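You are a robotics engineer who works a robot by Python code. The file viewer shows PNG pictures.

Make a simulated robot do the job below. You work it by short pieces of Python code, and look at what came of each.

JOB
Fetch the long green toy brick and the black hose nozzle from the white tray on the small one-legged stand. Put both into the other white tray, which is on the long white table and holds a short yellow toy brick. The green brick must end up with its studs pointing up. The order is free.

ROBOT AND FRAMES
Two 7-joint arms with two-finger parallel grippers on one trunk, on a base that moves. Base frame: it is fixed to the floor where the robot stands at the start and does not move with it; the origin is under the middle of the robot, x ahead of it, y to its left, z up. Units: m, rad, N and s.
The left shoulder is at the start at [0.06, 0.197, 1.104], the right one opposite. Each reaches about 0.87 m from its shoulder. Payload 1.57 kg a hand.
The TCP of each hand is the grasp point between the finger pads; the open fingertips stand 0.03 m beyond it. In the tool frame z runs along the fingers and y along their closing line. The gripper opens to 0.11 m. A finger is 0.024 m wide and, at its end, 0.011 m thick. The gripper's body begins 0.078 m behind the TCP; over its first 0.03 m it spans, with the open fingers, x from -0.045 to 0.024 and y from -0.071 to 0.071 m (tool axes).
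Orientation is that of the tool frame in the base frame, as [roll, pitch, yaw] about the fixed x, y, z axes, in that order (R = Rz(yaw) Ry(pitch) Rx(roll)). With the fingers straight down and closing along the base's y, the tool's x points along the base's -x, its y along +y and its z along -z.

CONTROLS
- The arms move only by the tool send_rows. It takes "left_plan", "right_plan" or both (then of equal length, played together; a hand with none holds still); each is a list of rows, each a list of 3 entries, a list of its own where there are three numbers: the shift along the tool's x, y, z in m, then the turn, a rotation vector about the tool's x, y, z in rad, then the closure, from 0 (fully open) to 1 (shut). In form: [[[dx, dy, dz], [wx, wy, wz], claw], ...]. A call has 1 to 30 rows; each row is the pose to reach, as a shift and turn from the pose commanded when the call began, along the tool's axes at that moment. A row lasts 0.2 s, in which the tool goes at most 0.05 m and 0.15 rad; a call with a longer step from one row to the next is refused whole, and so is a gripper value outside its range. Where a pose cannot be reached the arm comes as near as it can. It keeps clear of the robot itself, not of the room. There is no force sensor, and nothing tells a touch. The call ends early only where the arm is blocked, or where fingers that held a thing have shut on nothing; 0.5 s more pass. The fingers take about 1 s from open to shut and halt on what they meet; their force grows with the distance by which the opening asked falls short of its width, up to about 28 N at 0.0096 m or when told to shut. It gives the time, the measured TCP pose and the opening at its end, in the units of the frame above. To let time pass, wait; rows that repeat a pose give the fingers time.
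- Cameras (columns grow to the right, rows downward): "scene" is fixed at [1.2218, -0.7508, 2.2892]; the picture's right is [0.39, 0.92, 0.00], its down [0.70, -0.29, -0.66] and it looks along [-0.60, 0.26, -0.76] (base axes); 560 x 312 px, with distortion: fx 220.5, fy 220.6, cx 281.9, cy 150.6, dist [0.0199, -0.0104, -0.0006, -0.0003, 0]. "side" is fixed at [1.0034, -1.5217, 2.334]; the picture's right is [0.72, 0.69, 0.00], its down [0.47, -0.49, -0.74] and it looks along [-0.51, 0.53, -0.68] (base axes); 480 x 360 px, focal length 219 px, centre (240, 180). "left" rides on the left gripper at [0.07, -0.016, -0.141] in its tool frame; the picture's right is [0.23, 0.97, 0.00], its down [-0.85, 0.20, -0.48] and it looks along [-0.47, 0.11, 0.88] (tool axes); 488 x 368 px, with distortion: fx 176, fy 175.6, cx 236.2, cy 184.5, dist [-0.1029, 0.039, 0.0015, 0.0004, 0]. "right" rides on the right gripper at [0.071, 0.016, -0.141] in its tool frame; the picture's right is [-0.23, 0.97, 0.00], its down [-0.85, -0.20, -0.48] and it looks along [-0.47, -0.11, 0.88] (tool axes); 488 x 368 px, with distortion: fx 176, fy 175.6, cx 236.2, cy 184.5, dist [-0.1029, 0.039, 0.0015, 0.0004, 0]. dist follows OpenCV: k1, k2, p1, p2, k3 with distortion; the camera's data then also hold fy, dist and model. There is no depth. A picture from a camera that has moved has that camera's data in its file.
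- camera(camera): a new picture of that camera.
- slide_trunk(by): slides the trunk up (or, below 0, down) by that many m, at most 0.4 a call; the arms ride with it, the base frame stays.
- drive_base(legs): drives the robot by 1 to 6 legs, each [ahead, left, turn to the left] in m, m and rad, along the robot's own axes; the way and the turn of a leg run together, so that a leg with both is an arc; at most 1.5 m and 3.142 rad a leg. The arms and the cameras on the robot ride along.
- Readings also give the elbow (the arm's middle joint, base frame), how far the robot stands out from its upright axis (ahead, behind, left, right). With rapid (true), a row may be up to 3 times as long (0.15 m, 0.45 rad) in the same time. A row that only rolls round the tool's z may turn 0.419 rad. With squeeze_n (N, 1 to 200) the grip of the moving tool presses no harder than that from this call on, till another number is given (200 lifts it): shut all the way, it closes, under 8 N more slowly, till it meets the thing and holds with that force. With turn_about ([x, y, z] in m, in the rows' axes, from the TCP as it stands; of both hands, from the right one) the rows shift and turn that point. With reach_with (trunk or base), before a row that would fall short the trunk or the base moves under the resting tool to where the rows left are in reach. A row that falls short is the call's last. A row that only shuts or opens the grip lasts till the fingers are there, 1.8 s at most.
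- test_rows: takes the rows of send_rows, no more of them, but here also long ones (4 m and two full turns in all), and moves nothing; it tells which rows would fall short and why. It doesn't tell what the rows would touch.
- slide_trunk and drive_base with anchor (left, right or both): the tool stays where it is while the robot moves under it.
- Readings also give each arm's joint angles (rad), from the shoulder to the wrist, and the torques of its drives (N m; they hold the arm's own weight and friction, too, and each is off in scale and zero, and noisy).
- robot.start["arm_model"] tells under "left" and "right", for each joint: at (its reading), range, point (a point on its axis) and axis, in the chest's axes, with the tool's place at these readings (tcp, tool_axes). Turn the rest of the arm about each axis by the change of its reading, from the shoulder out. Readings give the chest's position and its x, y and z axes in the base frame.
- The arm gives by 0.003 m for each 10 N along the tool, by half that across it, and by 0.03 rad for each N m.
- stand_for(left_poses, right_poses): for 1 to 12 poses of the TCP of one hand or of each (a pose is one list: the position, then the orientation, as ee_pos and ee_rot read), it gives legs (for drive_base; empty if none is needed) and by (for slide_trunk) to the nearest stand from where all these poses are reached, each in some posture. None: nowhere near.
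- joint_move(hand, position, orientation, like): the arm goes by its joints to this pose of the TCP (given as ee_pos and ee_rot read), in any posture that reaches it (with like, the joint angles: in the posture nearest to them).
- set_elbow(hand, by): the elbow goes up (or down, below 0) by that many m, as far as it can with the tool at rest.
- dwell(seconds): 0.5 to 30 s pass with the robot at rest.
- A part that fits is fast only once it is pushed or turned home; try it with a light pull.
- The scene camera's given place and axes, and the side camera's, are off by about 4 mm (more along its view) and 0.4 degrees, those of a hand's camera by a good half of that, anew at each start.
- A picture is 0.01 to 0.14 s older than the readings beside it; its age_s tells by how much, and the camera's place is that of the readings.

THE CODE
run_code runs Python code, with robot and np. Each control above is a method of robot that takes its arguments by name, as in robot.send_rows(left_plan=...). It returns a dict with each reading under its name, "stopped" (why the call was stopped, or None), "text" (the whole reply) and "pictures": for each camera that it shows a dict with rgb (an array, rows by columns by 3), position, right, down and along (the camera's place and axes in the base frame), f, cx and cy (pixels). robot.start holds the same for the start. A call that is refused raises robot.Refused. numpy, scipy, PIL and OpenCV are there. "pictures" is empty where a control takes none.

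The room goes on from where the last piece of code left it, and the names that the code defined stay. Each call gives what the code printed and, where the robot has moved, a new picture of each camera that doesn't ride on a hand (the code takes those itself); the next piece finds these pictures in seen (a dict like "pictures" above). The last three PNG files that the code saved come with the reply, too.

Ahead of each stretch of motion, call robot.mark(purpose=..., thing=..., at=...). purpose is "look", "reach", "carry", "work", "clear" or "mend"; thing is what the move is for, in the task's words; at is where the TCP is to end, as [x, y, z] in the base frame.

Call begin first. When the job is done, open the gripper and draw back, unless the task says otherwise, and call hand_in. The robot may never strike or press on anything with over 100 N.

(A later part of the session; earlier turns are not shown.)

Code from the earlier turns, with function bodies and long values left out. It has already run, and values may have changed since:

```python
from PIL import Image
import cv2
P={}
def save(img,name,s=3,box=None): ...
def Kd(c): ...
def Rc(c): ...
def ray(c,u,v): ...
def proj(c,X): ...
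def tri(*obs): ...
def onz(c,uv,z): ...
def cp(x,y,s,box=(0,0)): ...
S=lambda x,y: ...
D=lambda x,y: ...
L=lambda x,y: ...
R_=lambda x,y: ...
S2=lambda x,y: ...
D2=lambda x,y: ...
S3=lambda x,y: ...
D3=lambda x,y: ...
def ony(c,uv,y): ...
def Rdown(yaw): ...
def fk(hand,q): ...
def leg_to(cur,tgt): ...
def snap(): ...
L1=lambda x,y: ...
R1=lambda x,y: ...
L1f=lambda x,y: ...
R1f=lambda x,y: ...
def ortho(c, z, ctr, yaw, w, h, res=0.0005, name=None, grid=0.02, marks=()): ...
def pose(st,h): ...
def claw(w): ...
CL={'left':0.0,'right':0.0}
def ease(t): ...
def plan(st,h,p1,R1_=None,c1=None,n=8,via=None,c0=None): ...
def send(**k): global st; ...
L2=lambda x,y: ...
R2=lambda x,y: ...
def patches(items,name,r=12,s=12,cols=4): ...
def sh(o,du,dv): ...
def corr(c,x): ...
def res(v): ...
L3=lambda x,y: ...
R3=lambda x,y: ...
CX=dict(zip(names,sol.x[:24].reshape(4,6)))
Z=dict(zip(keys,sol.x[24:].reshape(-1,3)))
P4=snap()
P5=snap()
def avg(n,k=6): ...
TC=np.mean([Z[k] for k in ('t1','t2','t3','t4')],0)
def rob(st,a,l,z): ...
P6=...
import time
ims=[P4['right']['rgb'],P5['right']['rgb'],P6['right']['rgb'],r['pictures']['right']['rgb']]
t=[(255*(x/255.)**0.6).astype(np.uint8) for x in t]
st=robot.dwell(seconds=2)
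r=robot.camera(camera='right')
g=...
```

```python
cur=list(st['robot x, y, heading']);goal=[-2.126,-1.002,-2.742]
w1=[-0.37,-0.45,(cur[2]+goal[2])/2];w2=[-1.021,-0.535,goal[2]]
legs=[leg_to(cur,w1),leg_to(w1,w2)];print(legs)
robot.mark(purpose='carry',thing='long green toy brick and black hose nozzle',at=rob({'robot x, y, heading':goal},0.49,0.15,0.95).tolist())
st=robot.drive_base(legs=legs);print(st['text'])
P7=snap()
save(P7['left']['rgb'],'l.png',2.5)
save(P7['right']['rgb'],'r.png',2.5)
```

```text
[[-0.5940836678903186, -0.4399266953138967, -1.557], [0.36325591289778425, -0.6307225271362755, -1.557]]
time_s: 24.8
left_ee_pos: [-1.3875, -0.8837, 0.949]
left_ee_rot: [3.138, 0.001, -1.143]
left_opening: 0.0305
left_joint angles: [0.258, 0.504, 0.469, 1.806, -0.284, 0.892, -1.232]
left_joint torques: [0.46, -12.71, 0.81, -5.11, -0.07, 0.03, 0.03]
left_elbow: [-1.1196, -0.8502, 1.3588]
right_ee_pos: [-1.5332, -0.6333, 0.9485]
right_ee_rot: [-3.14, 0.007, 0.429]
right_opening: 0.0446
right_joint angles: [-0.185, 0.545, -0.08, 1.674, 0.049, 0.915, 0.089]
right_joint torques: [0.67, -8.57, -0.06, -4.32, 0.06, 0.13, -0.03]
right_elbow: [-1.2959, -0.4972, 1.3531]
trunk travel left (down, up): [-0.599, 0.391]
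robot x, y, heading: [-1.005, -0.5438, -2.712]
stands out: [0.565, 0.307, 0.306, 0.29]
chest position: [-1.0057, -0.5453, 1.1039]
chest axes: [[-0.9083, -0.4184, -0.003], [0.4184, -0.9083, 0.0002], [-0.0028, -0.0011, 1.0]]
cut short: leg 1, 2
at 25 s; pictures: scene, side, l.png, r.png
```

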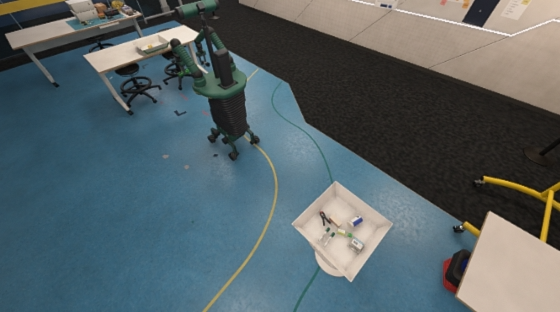

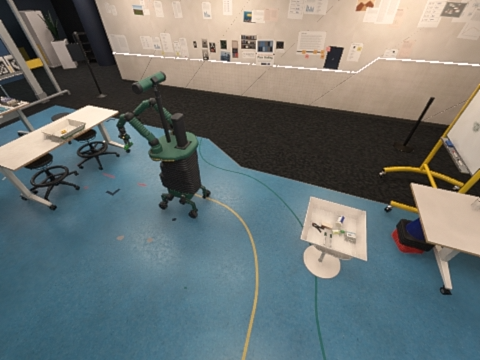

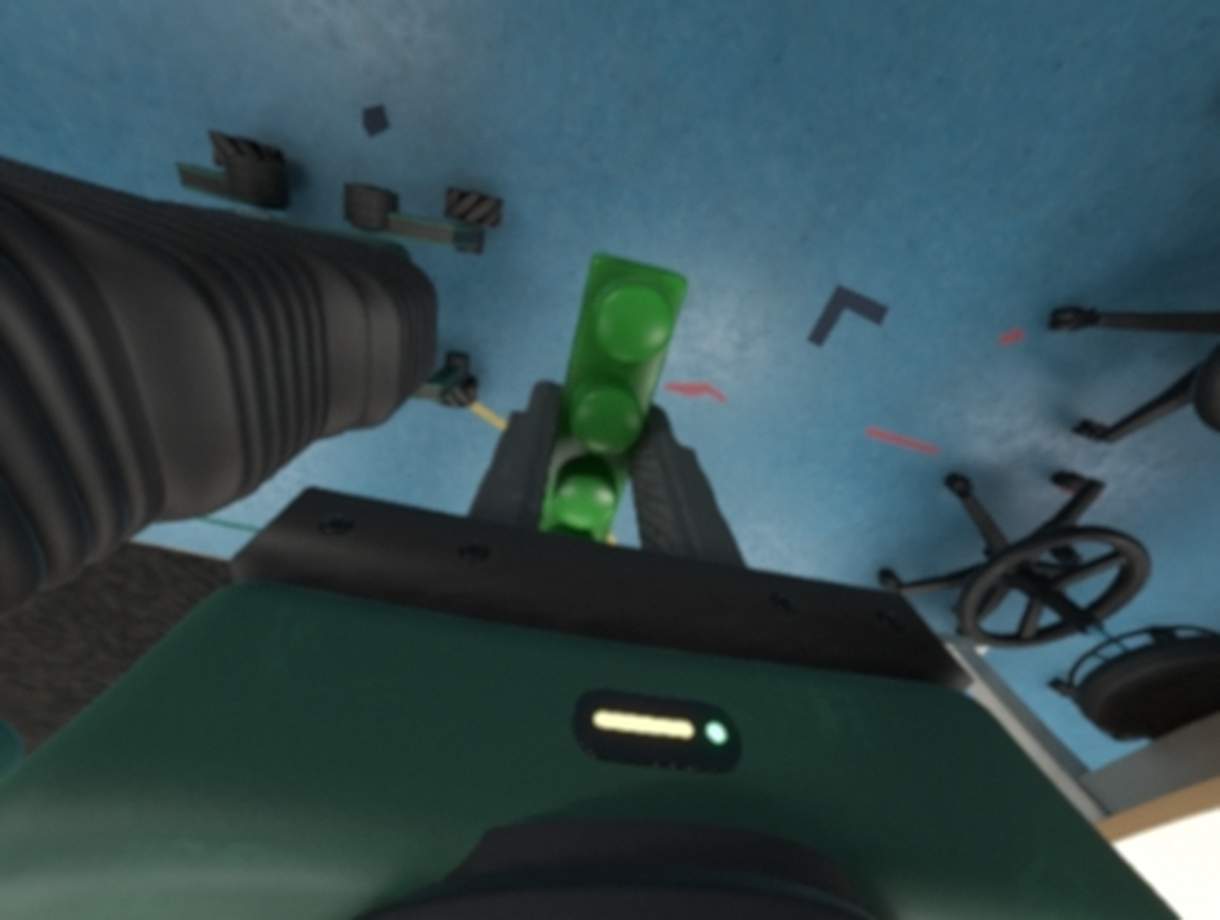

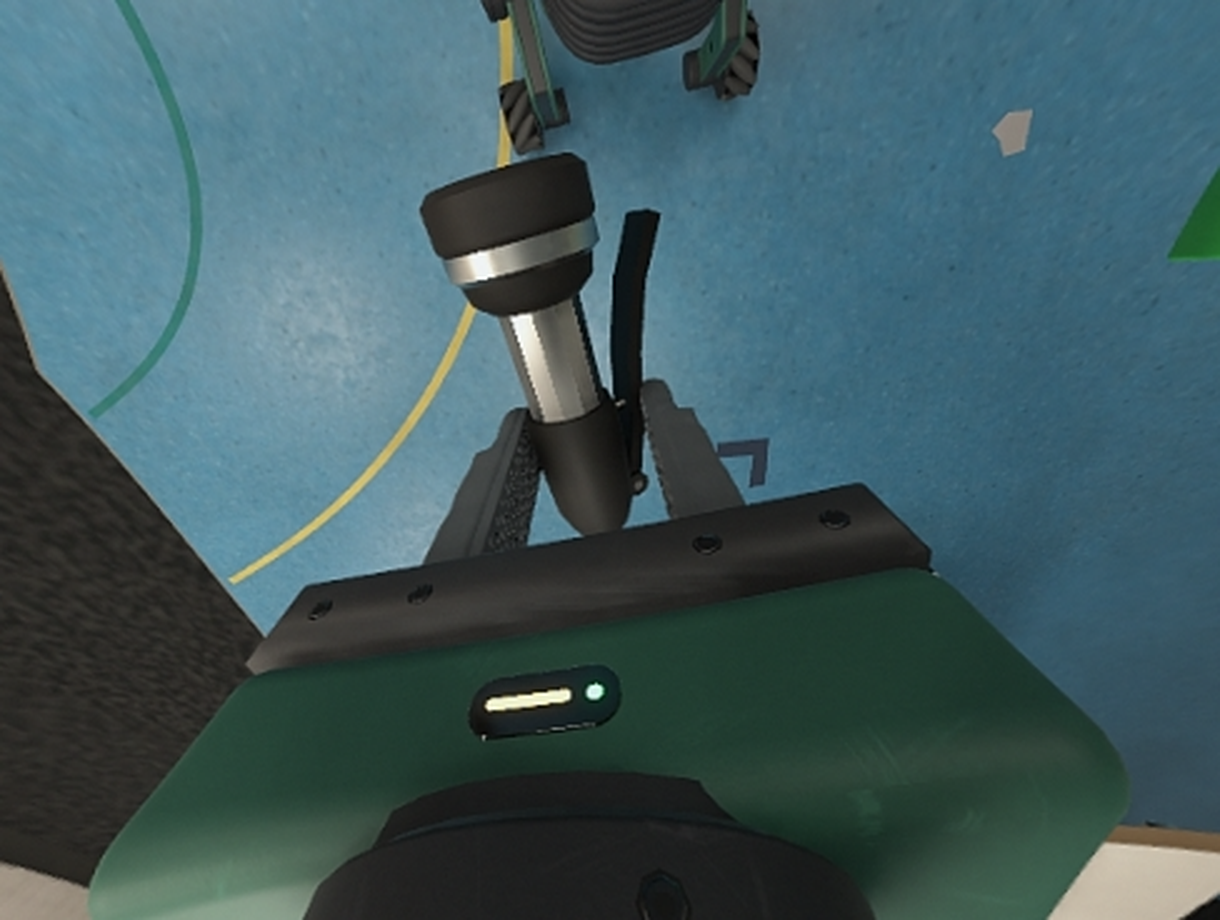

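```python
print(st['stopped'])
L7=lambda x,y:(corr(P7['left'],CX['left']),cp(x,y,2.5))
R7=lambda x,y:(corr(P7['right'],CX['right']),cp(x,y,2.5))
print('mark',onz(*L7(843,295),0),Z['mark']);print('pink',onz(*L7(1012,338),0),Z['pink']);print('B2',onz(*L7(958,485),0.03),Z['B2']);print('A1',onz(*L7(1068,319),0.03),Z['A1'])
n=np.array([0.921,0.389,0])
for o in (L7(1115,841),L7(1215,806),R7(1110,843),R7(1215,851)):
    p=onz(*o,0.748);print(p,(p-Z['tc1'])@n)
g=[cv2.cvtColor(cv2.resize(i[170:290,280:400],None,fx=7,fy=7,interpolation=cv2.INTER_CUBIC),cv2.COLOR_RGB2GRAY) for i in (P['scene']['rgb'],P7['scene']['rgb'])]
Image.fromarray(np.dstack([g[0],g[1],g[1]])).save('b.png')
```

```text
None
mark [-1.9078 -1.2129  0.    ] [-1.918  -1.2042 -0.    ]
pink [-2.3457 -1.4355  0.    ] [-2.3606 -1.4218  0.0001]
B2 [-2.6161 -1.1009  0.03  ] [-2.6366 -1.0852  0.0263]
A1 [-2.3811 -1.5301  0.03  ] [-2.3902 -1.5132  0.038 ]
[-2.6569 -0.7612  0.748 ] 0.005037210228025584
[-2.5898 -0.909   0.748 ] 0.009301972195863916
[-2.2537 -1.763   0.748 ] -0.013339970379572892
[-2.1962 -1.8792  0.748 ] -0.0056158022371160105
at 25 s; pictures: b.png
```

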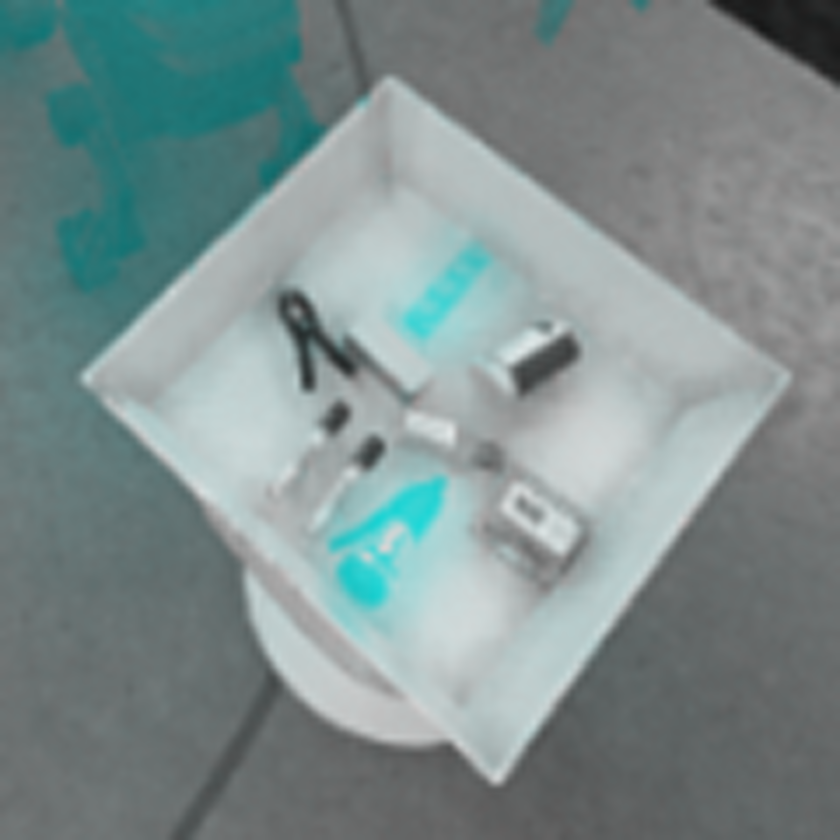

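```python
goal=[-2.121,-1.008,-2.742]
leg=leg_to(list(st['robot x, y, heading']),goal);print(leg)
robot.mark(purpose='carry',thing='long green toy brick and black hose nozzle',at=rob({'robot x, y, heading':goal},0.49,0.15,0.95).tolist())
st=robot.drive_base(legs=[leg]);print(st['text'])
P8=snap()
save(P8['left']['rgb'],'l.png',2.5)
save(P8['right']['rgb'],'r.png',2.5)
```

```text
[1.2084860468595657, -0.024671639580296736, -0.029999999999999805]
time_s: 30.7
left_ee_pos: [-2.501, -1.3415, 0.9495]
left_ee_rot: [3.14, 0.002, -1.165]
left_opening: 0.0305
left_joint angles: [0.26, 0.503, 0.471, 1.808, -0.283, 0.892, -1.234]
left_joint torques: [0.35, -13.29, 0.71, -4.77, 0.1, -0.04, 0.01]
left_elbow: [-2.2349, -1.3077, 1.3604]
right_ee_pos: [-2.6424, -1.0872, 0.9486]
right_ee_rot: [-3.141, 0.007, 0.403]
right_opening: 0.0446
right_joint angles: [-0.187, 0.543, -0.08, 1.676, 0.049, 0.915, 0.089]
right_joint torques: [0.6, -8.87, -0.31, -4.31, 0.02, 0.04, -0.02]
right_elbow: [-2.4042, -0.9574, 1.3529]
trunk travel left (down, up): [-0.599, 0.391]
robot x, y, heading: [-2.1044, -1.0119, -2.734]
stands out: [0.566, 0.329, 0.306, 0.29]
chest position: [-2.1129, -1.0126, 1.1038]
chest axes: [[-0.9184, -0.3955, -0.0039], [0.3955, -0.9184, -0.0003], [-0.0035, -0.0018, 1.0]]
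at 31 s; pictures: scene, side, l.png, r.png
```

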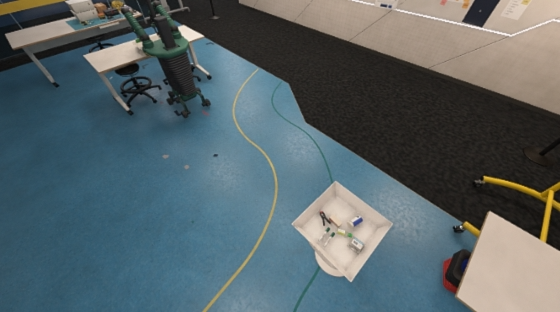

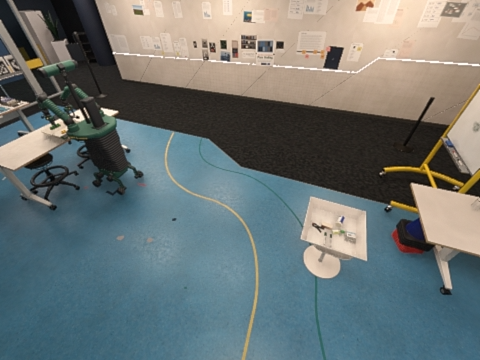

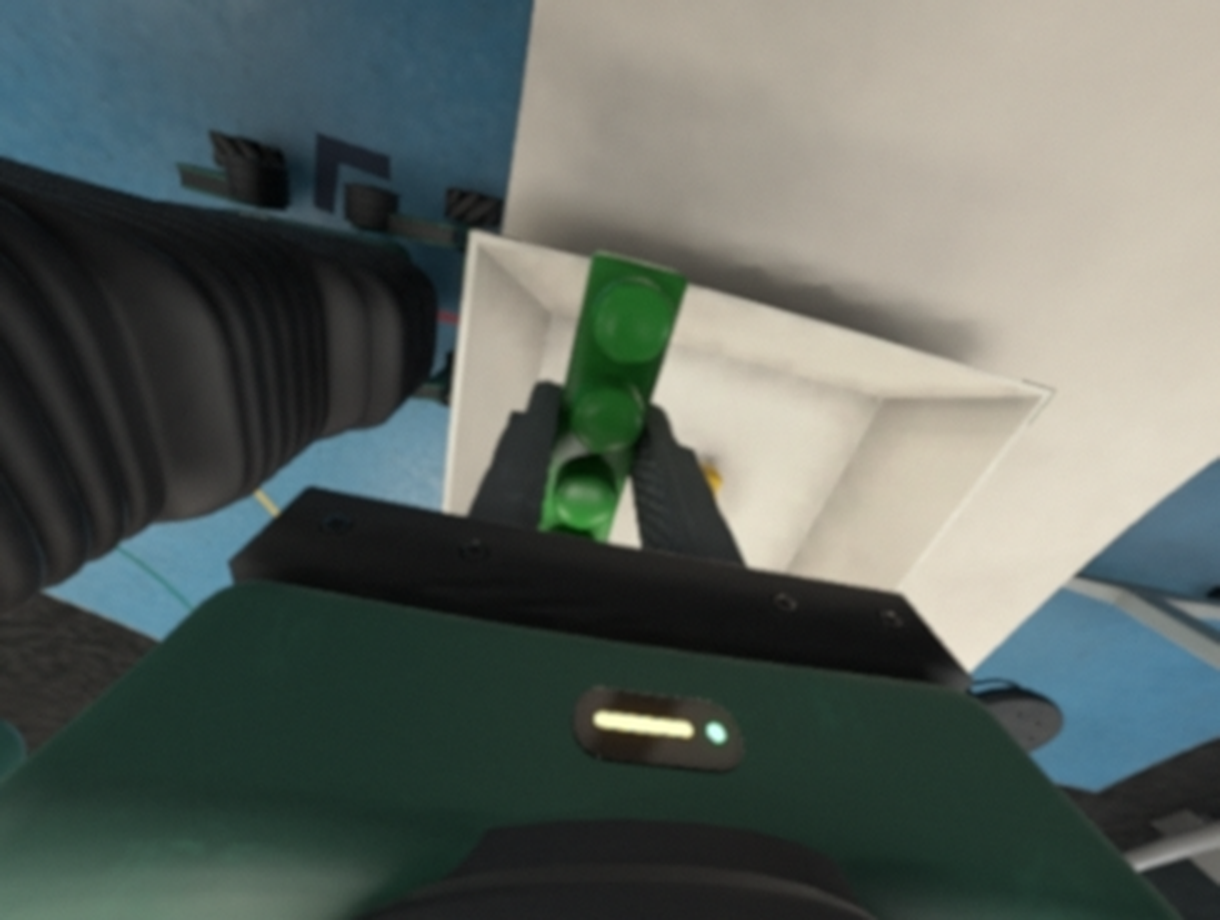

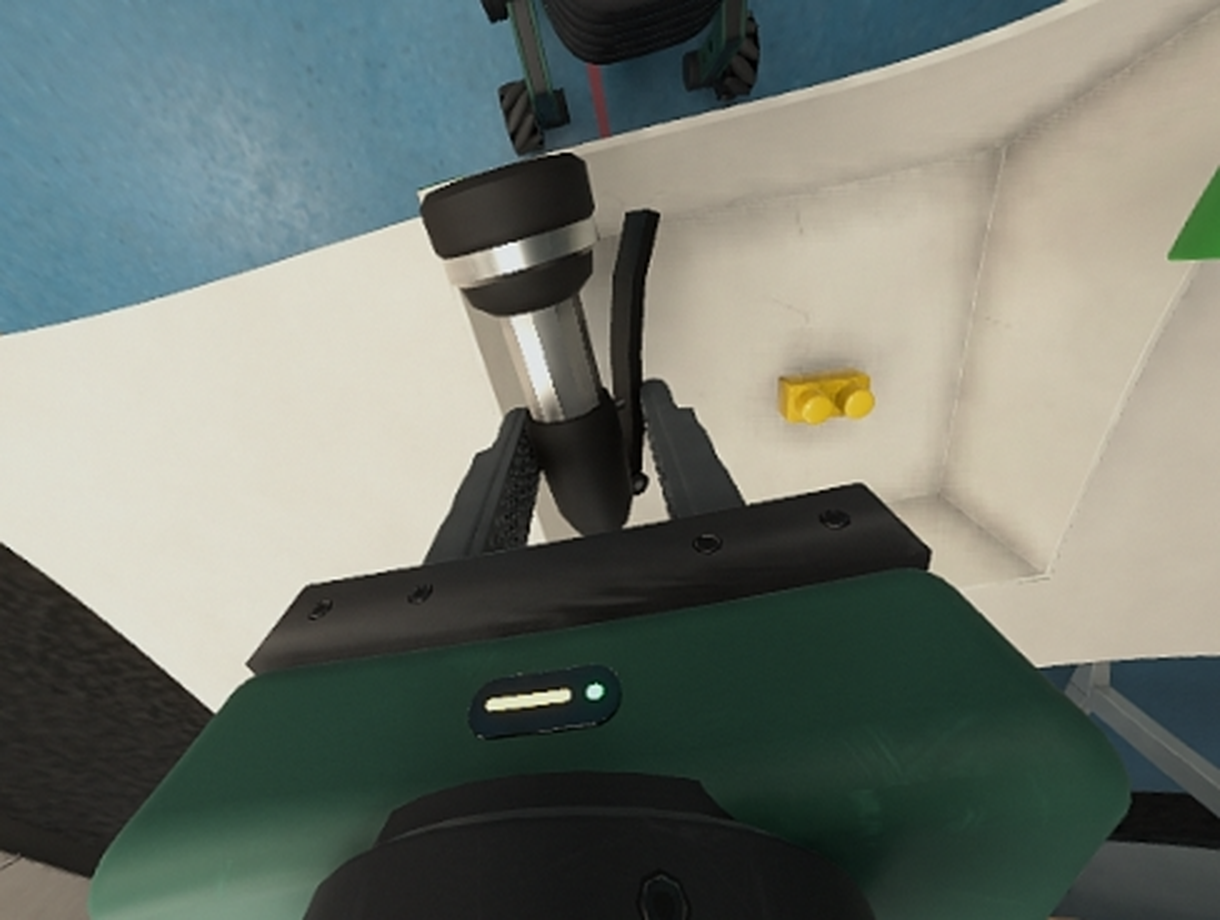

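```python
def cam(PP,n): return corr(PP[n],CX[n])
L8=lambda x,y:(cam(P8,'left'),cp(x,y,2.5))
R8=lambda x,y:(cam(P8,'right'),cp(x,y,2.5))
print('floor NL',*tri(L8(551,314),R8(1003,146)))
print('floor FL',*tri(L8(882,398),R8(942,494)))
print('rim FL',*tri(L8(1057,391),R8(1051,579)))
print('raw',tri((P8['left'],cp(551,314,2.5)),(P8['right'],cp(1003,146,2.5))),tri((P8['left'],cp(882,398,2.5)),(P8['right'],cp(942,494,2.5))))
patches([L8(551,314),R8(1003,146),L8(882,398),R8(942,494),L8(1057,391),R8(1051,579)],'b.png')
a=ortho(cam(P8,'left'),0.755,TC,-2.742,0.48,0.48,res=0.0007,grid=0.02);b=ortho(cam(P8,'right'),0.755,TC,-2.742,0.48,0.48,res=0.0007,grid=0.02)
Image.fromarray(np.hstack([a,b])).save('a.png')
```

```text
floor NL [-2.4682 -1.3334  0.7533] [0.0004 0.0004]
floor FL [-2.7248 -1.4436  0.7558] [0.0026 0.0026]
rim FL [-2.7527 -1.5068  0.8321] [0.0017 0.0017]
raw (array([-2.4691, -1.3333,  0.7469]), array([0.0008, 0.0008])) (array([-2.7289, -1.4447,  0.7504]), array([0., 0.]))
at 31 s; pictures: b.png, a.png
```

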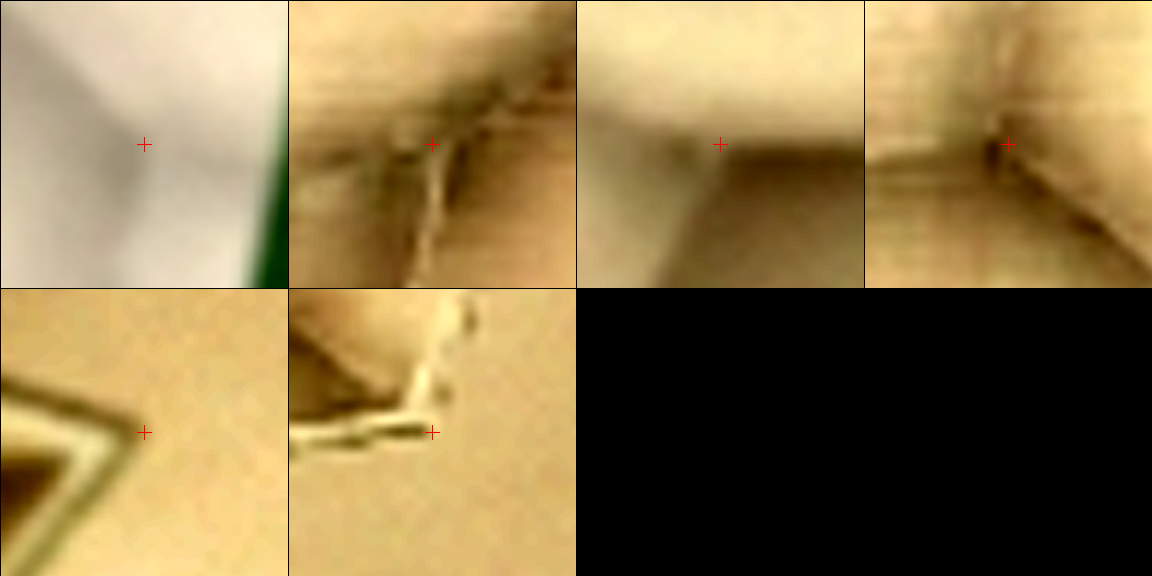

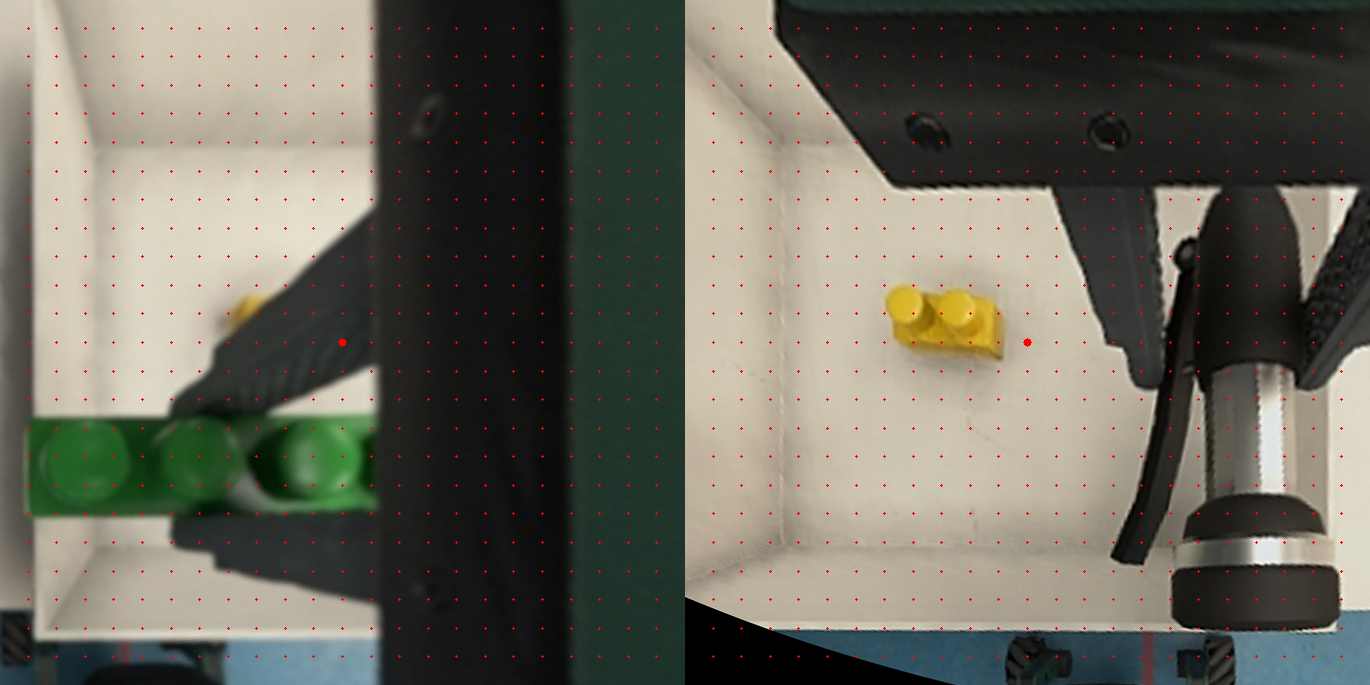

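```python
hT=-2.738
def tray(a,l,z): return rob({'robot x, y, heading':[TC[0],TC[1],-2.742]},a,l,z)
def intray(p):
    d=np.array(p[:2])-TC[:2];c,s=np.cos(-2.742),np.sin(-2.742);return np.array([c*d[0]+s*d[1],-s*d[0]+c*d[1],p[2]])
print('rim NR',intray(onz(*R8(418,189),0.83)),'rim NL',intray(onz(*L8(468,228),0.83)))
pB=tray(-0.078,0.082,0.800)
lp=plan(st,'left',pB,Rdown(hT-np.pi/2),n=8,via=pB+[0,0,0.10])
t=robot.test_rows(left_plan=lp)['text'];print(t)
if t.startswith('every'):
    robot.mark(purpose='carry',thing='long green toy brick',at=tray(-0.078,0.082,0.787).tolist())
    send(left_plan=lp)
    P9=snap()
    save(P9['left']['rgb'],'l.png',2.5)
    save(P9['right']['rgb'],'r.png',2.5)
```

```text
rim NR [-0.1923 -0.1903  0.83  ] rim NL [-0.1909  0.2205  0.83  ]
every row is in reach
time_s: 32.7
left_ee_pos: [-2.562, -1.273, 0.7997]
left_ee_rot: [3.14, 0.002, -1.165]
left_opening: 0.0305
left_joint angles: [-0.04, 0.922, 0.339, 1.614, -0.44, 0.674, -0.974]
left_joint torques: [0.35, -16.91, 1.39, -3.11, 0.01, -0.04, 0.1]
left_elbow: [-2.3396, -1.2992, 1.2669]
right_ee_pos: [-2.6412, -1.0869, 0.9484]
right_ee_rot: [3.141, 0.007, 0.403]
right_opening: 0.0446
right_joint angles: [-0.187, 0.543, -0.08, 1.676, 0.049, 0.915, 0.089]
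right_joint torques: [0.64, -8.51, -0.25, -4.52, 0.02, 0.09, -0.01]
right_elbow: [-2.3986, -0.9542, 1.3517]
left joints allow a turn about the tool's z of: [2.443, -2.793]
trunk travel left (down, up): [-0.599, 0.391]
robot x, y, heading: [-2.1041, -1.0117, -2.734]
stands out: [0.577, 0.329, 0.306, 0.29]
chest position: [-2.1105, -1.0099, 1.1036]
chest axes: [[-0.9184, -0.3955, -0.0032], [0.3955, -0.9185, 0.0002], [-0.003, -0.001, 1.0]]
at 33 s; pictures: scene, side, l.png, r.png
```

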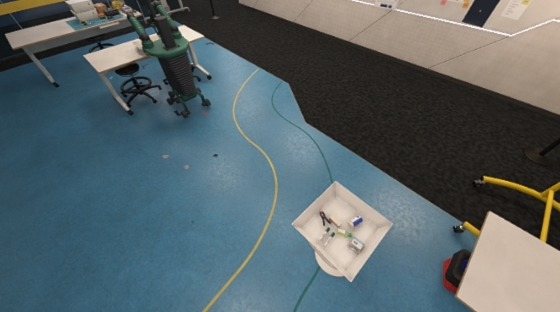

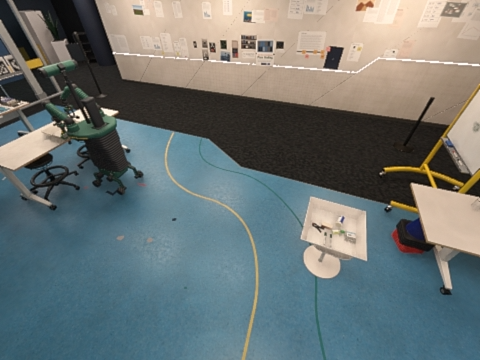

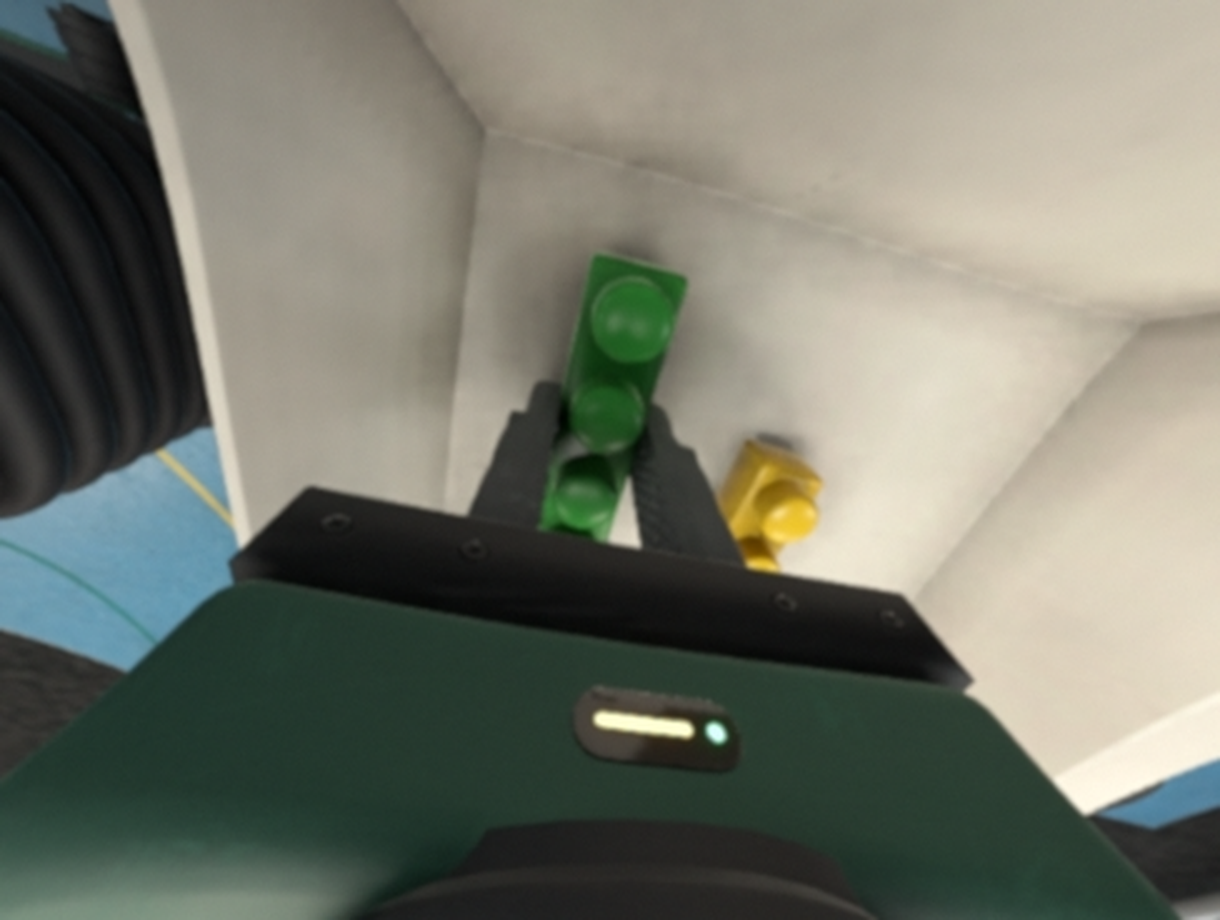

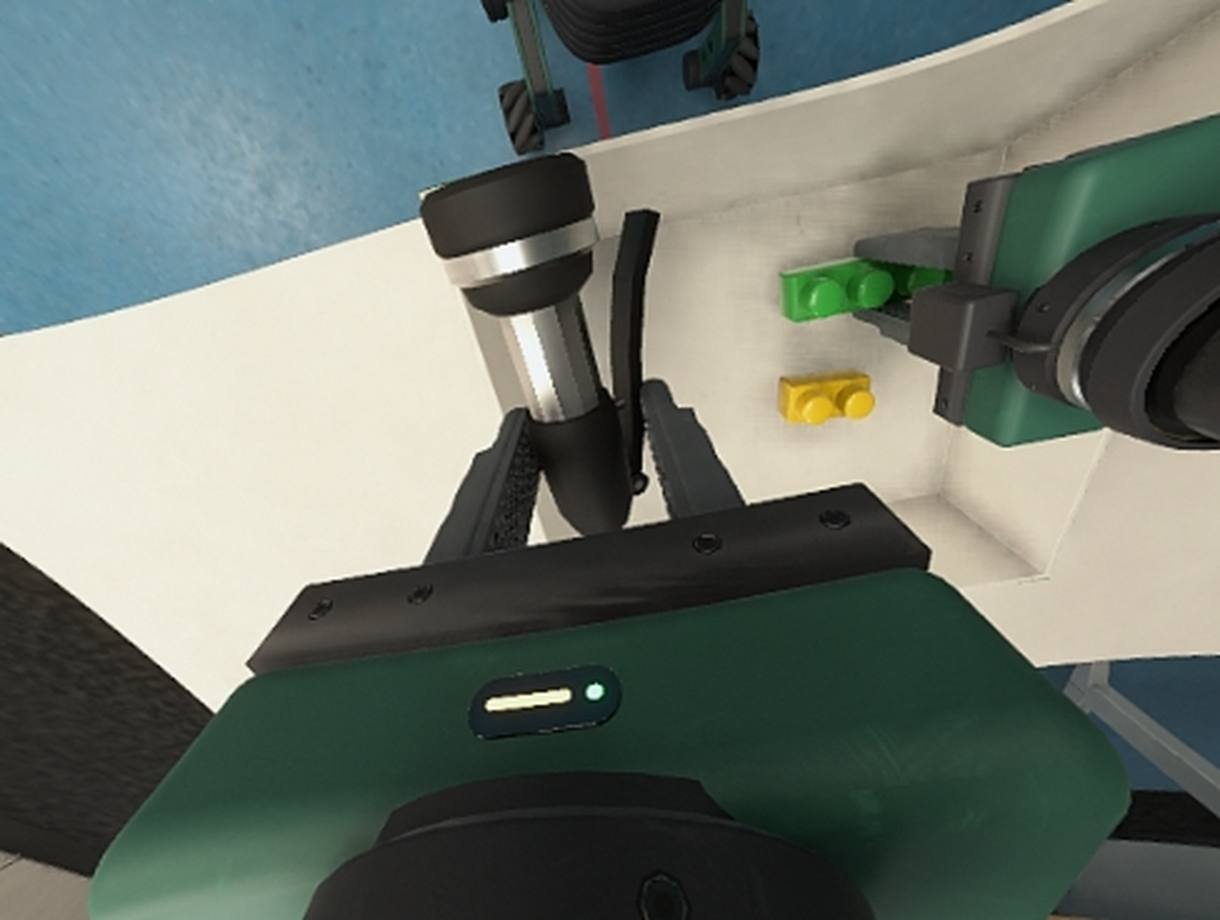

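```python
L9=lambda x,y:(cam(P9,'left'),cp(x,y,2.5))
R9=lambda x,y:(cam(P9,'right'),cp(x,y,2.5))
print('floor NL',*tri(L9(486,129),R9(1004,146)))
print('floor FL',*tri(L9(1141,323),R9(942,494)))
print('yellow stud',*tri(L9(792,520),R9(859,403)))
print('green stud2',*tri(L9(585,503),R9(874,289)), 'expected',Z['s2'][2]-0.6876+st['left_ee_pos'][2])
```

```text
floor NL [-2.4674 -1.3355  0.75  ] [0. 0.]
floor FL [-2.7258 -1.4444  0.7559] [0.0015 0.0015]
yellow stud [-2.647  -1.2934  0.7922] [0.0016 0.0016]
green stud2 [-2.5681 -1.2572  0.8057] [0.001 0.001] expected 0.8047291400366655
at 33 s; pictures: none, as the robot has not moved
```

```python
send(left_plan=[[[0,0,d],[0,0,0],1.0] for d in (0.006,0.011,0.014)])
robot.mark(purpose='clear',thing='long green toy brick',at=tray(-0.12,0.20,0.96).tolist())
send(left_plan=[[[0,0,0],[0,0,0],claw(0.056)]])
P10=snap()
save(P10['left']['rgb'],'l.png',2)
save(P10['right']['rgb'],'r.png',2)
```

```text
time_s: 33.6
left_ee_pos: [-2.5627, -1.2749, 0.7858]
left_ee_rot: [3.14, 0.002, -1.165]
left_opening: 0.0305
left_joint angles: [-0.045, 0.955, 0.328, 1.6, -0.447, 0.654, -0.97]
left_joint torques: [0.77, -16.23, 0.96, -3.53, 0.04, -0.23, 0.02]
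left_elbow: [-2.3411, -1.3005, 1.2579]
right_ee_pos: [-2.6409, -1.0868, 0.9485]
right_ee_rot: [-3.141, 0.009, 0.403]
right_opening: 0.0444
right_joint angles: [-0.187, 0.543, -0.08, 1.676, 0.049, 0.915, 0.089]
right_joint torques: [0.74, -8.69, -0.13, -4.34, 0.01, 0.02, -0.05]
right_elbow: [-2.3986, -0.9542, 1.3517]
left joints allow a turn about the tool's z of: [2.443, -2.793]
trunk travel left (down, up): [-0.599, 0.391]
robot x, y, heading: [-2.1041, -1.0117, -2.734]
stands out: [0.578, 0.329, 0.306, 0.29]
chest position: [-2.1102, -1.0099, 1.1037]
chest axes: [[-0.9184, -0.3955, -0.0029], [0.3955, -0.9184, 0.0002], [-0.0027, -0.001, 1.0]]
time_s: 34.4
left_ee_pos: [-2.5614, -1.2737, 0.7861]
left_ee_rot: [3.14, 0.002, -1.165]
left_opening: 0.0558
left_joint angles: [-0.047, 0.955, 0.328, 1.602, -0.447, 0.654, -0.97]
left_joint torques: [0.36, -16.72, 1.38, -3.78, 0.03, 0.0, 0.04]
left_elbow: [-2.3411, -1.3005, 1.2579]
right_ee_pos: [-2.641, -1.0868, 0.9485]
right_ee_rot: [-3.141, 0.007, 0.403]
right_opening: 0.0444
right_joint angles: [-0.187, 0.543, -0.08, 1.676, 0.049, 0.915, 0.089]
right_joint torques: [0.66, -9.11, -0.23, -4.24, 0.03, 0.01, -0.02]
right_elbow: [-2.3986, -0.9542, 1.3517]
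left joints allow a turn about the tool's z of: [2.443, -2.793]
trunk travel left (down, up): [-0.599, 0.391]
robot x, y, heading: [-2.1041, -1.0117, -2.734]
stands out: [0.578, 0.329, 0.306, 0.29]
chest position: [-2.1102, -1.0099, 1.1036]
chest axes: [[-0.9184, -0.3955, -0.0029], [0.3955, -0.9185, 0.0002], [-0.0028, -0.001, 1.0]]
at 34 s; pictures: scene, side, l.png, r.png
```

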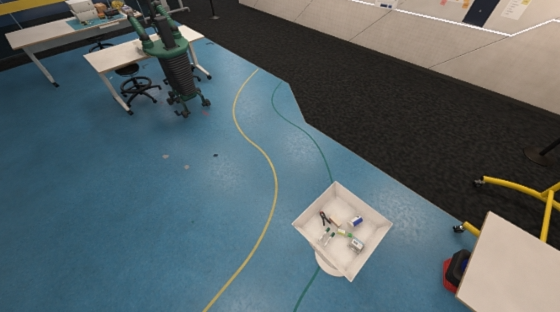

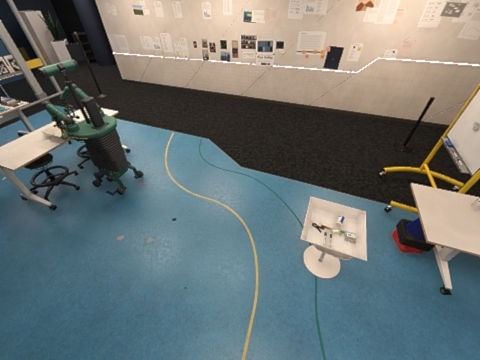

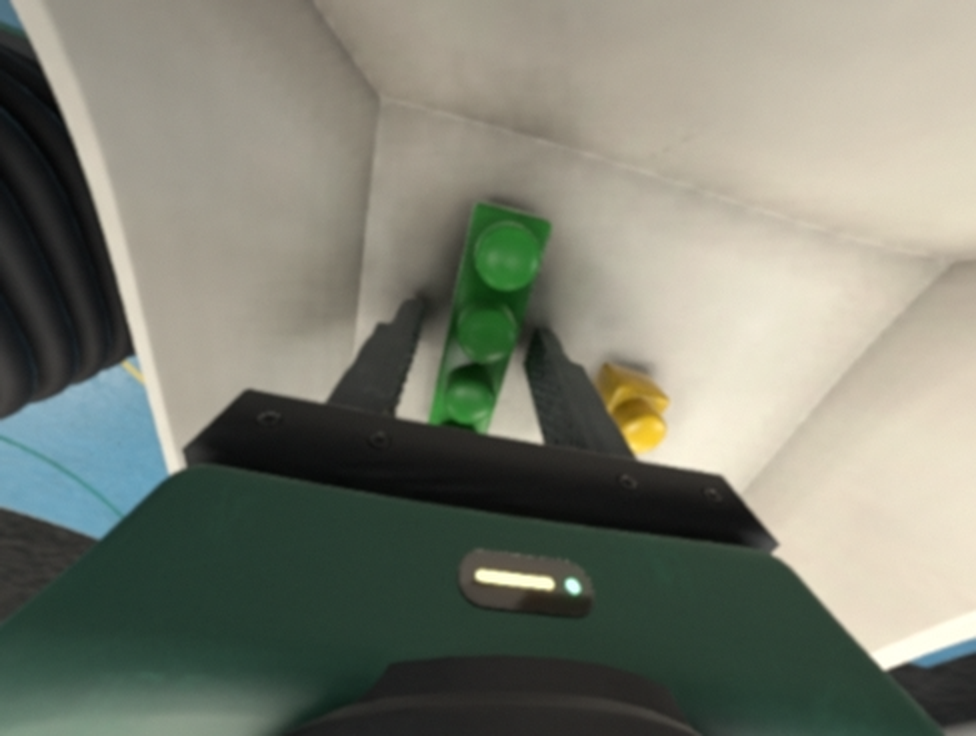

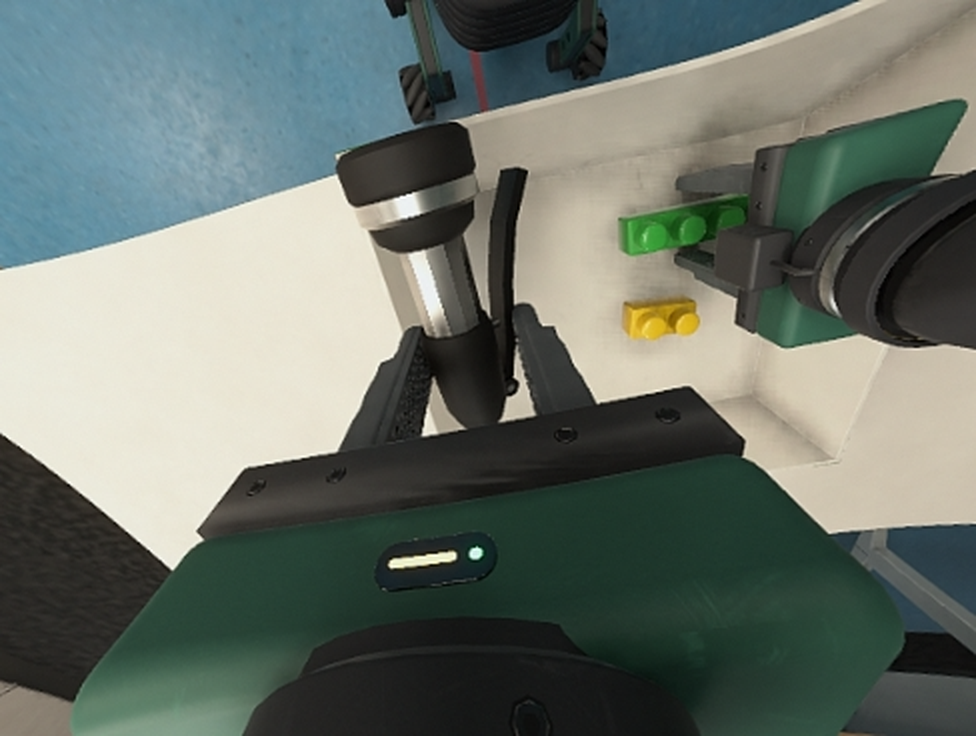

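```python
pl=pose(st,'left')[0];eL=tray(-0.10,0.20,0.96)
lp=plan(st,'left',eL,n=8,via=pl+[0,0,0.13])
for i,rw in enumerate(lp): rw[2]=float(CL['left']*np.clip((7-i)/4,0,1))
robot.mark(purpose='clear',thing='long green toy brick',at=eL.tolist())
send(left_plan=lp)
pN=tray(0.012,-0.066,0.797)
rp=plan(st,'right',pN,Rdown(hT),n=9,via=pN+[0,0,0.11])
p0,R0=pose(st,'right')
for z in (0.792,0.7885,0.7865): rp.append([R0.inv().apply(np.r_[pN[:2],z]-p0).tolist(),rp[-1][1],1.0])
t=robot.test_rows(right_plan=rp)['text'];print(t)
if t.startswith('every') and st['stopped'] is None:
    robot.mark(purpose='carry',thing='black hose nozzle',at=[float(pN[0]),float(pN[1]),0.7865])
    send(right_plan=rp)
P11=snap()
save(P11['left']['rgb'],'l.png',2.5)
save(P11['right']['rgb'],'r.png',2.5)
```

```text
time_s: 36.6
left_ee_pos: [-2.4957, -1.3763, 0.9629]
left_ee_rot: [3.138, 0.0, -1.165]
left_opening: 0.1099
left_joint angles: [0.332, 0.499, 0.463, 1.765, -0.271, 0.932, -1.33]
left_joint torques: [0.35, -11.82, 0.8, -5.19, -0.11, 0.06, 0.08]
left_elbow: [-2.2227, -1.3211, 1.3637]
right_ee_pos: [-2.641, -1.0872, 0.9484]
right_ee_rot: [-3.141, 0.007, 0.403]
right_opening: 0.0444
right_joint angles: [-0.185, 0.545, -0.08, 1.674, 0.049, 0.915, 0.089]
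right_joint torques: [0.49, -8.81, -0.17, -4.28, 0.01, 0.07, -0.03]
right_elbow: [-2.3987, -0.9579, 1.3522]
left joints allow a turn about the tool's z of: [2.269, -4.887]
trunk travel left (down, up): [-0.599, 0.391]
robot x, y, heading: [-2.104, -1.0117, -2.734]
stands out: [0.572, 0.329, 0.306, 0.29]
chest position: [-2.1094, -1.0099, 1.1029]
chest axes: [[-0.9184, -0.3955, -0.0028], [0.3955, -0.9184, -0.0002], [-0.0025, -0.0013, 1.0]]
every row is in reach
time_s: 39.3
left_ee_pos: [-2.4954, -1.3763, 0.963]
left_ee_rot: [3.138, 0.0, -1.165]
left_opening: 0.1099
left_joint angles: [0.332, 0.499, 0.463, 1.766, -0.272, 0.932, -1.328]
left_joint torques: [0.68, -12.21, 0.6, -5.54, -0.07, 0.04, -0.01]
left_elbow: [-2.2227, -1.3211, 1.3637]
right_ee_pos: [-2.7024, -1.1743, 0.7883]
right_ee_rot: [-3.138, -0.001, 0.407]
right_opening: 0.0446
right_joint angles: [-0.23, 1.143, -0.054, 1.107, 0.061, 0.89, 0.171]
right_joint torques: [0.56, -11.25, 0.12, -3.7, 0.09, -0.12, 0.02]
right_elbow: [-2.4793, -1.0271, 1.1997]
right joints allow a turn about the tool's z of: [2.269, -3.665]
trunk travel left (down, up): [-0.599, 0.391]
robot x, y, heading: [-2.1041, -1.0117, -2.734]
stands out: [0.659, 0.329, 0.306, 0.29]
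chest position: [-2.1093, -1.0102, 1.103]
chest axes: [[-0.9185, -0.3955, -0.0027], [0.3955, -0.9185, -0.0004], [-0.0023, -0.0015, 1.0]]
at 39 s; pictures: scene, side, l.png, r.png
```

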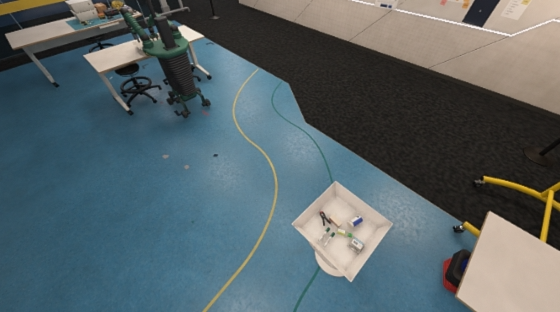

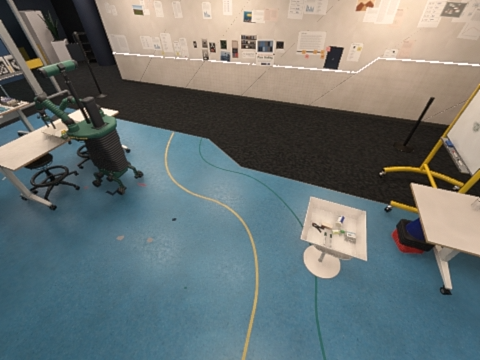

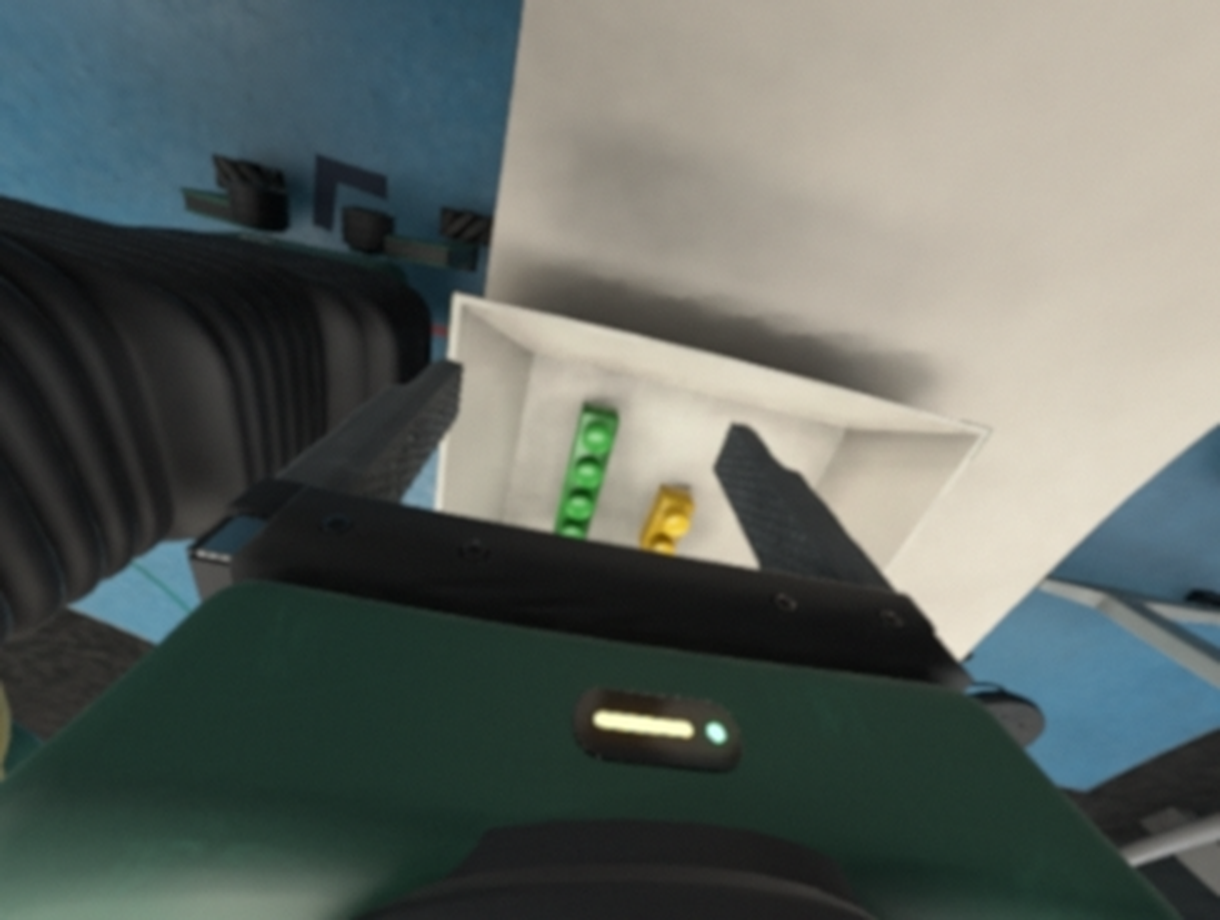

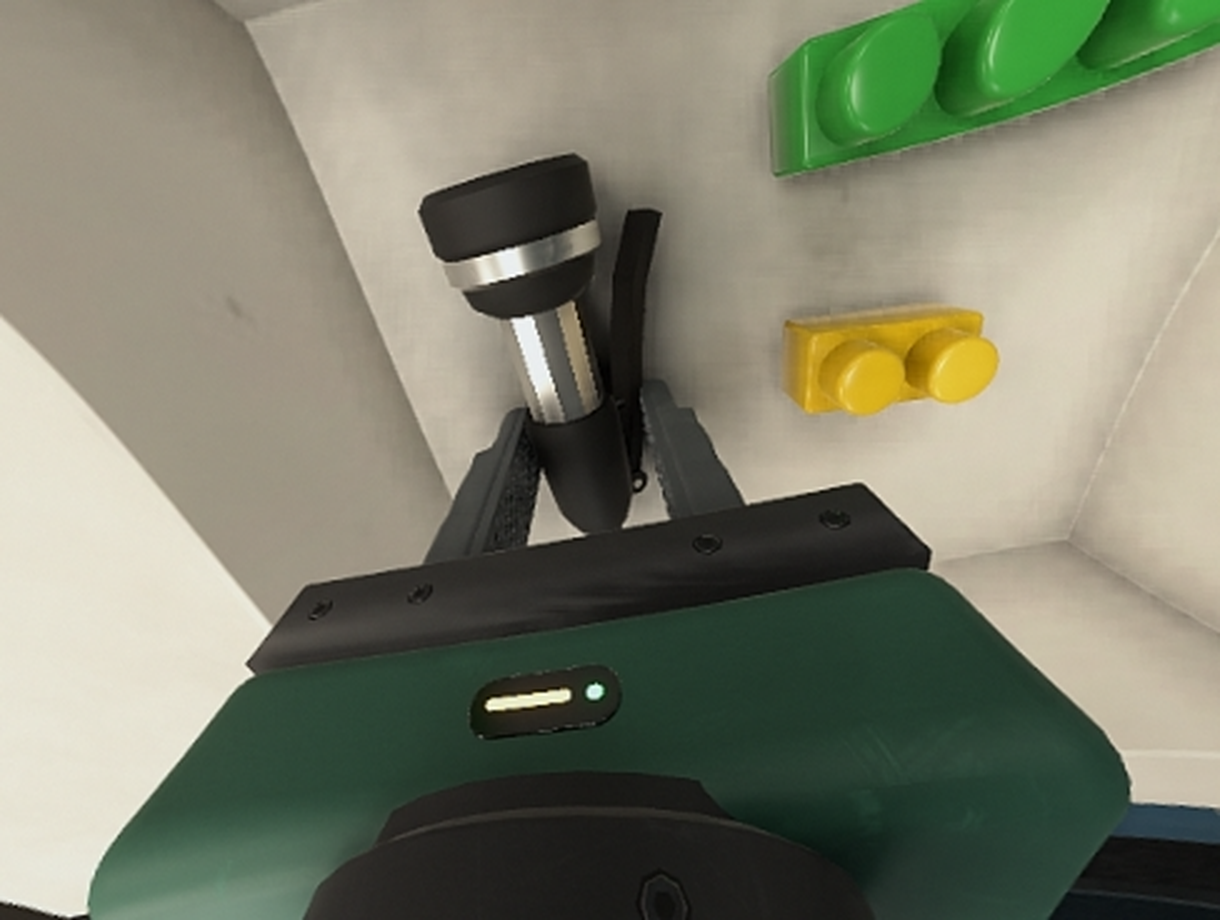

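```python
eR=tray(-0.02,-0.066,0.96)
robot.mark(purpose='clear',thing='black hose nozzle',at=eR.tolist())
send(right_plan=[[[0,0,0.0015],[0,0,0],1.0],[[0,0,0.0015],[0,0,0],claw(0.072)]])
P12=snap()
save(P12['right']['rgb'],'r.png',2.5)
```

```text
time_s: 40.1
left_ee_pos: [-2.4954, -1.3764, 0.9629]
left_ee_rot: [3.138, 0.0, -1.165]
left_opening: 0.1099
left_joint angles: [0.332, 0.499, 0.463, 1.766, -0.272, 0.932, -1.328]
left_joint torques: [0.99, -13.57, 0.82, -5.09, 0.0, -0.03, 0.02]
left_elbow: [-2.2227, -1.3211, 1.3637]
right_ee_pos: [-2.7022, -1.1739, 0.7848]
right_ee_rot: [-3.138, -0.001, 0.407]
right_opening: 0.0724
right_joint angles: [-0.23, 1.15, -0.054, 1.103, 0.063, 0.888, 0.171]
right_joint torques: [0.51, -11.62, -0.43, -3.95, -0.01, -0.06, 0.03]
right_elbow: [-2.4833, -1.0267, 1.2006]
right joints allow a turn about the tool's z of: [2.269, -3.665]
trunk travel left (down, up): [-0.599, 0.391]
robot x, y, heading: [-2.104, -1.0117, -2.734]
stands out: [0.66, 0.329, 0.306, 0.29]
chest position: [-2.1093, -1.0102, 1.1029]
chest axes: [[-0.9184, -0.3956, -0.0028], [0.3956, -0.9184, -0.0005], [-0.0024, -0.0016, 1.0]]
at 40 s; pictures: scene, side, r.png
```

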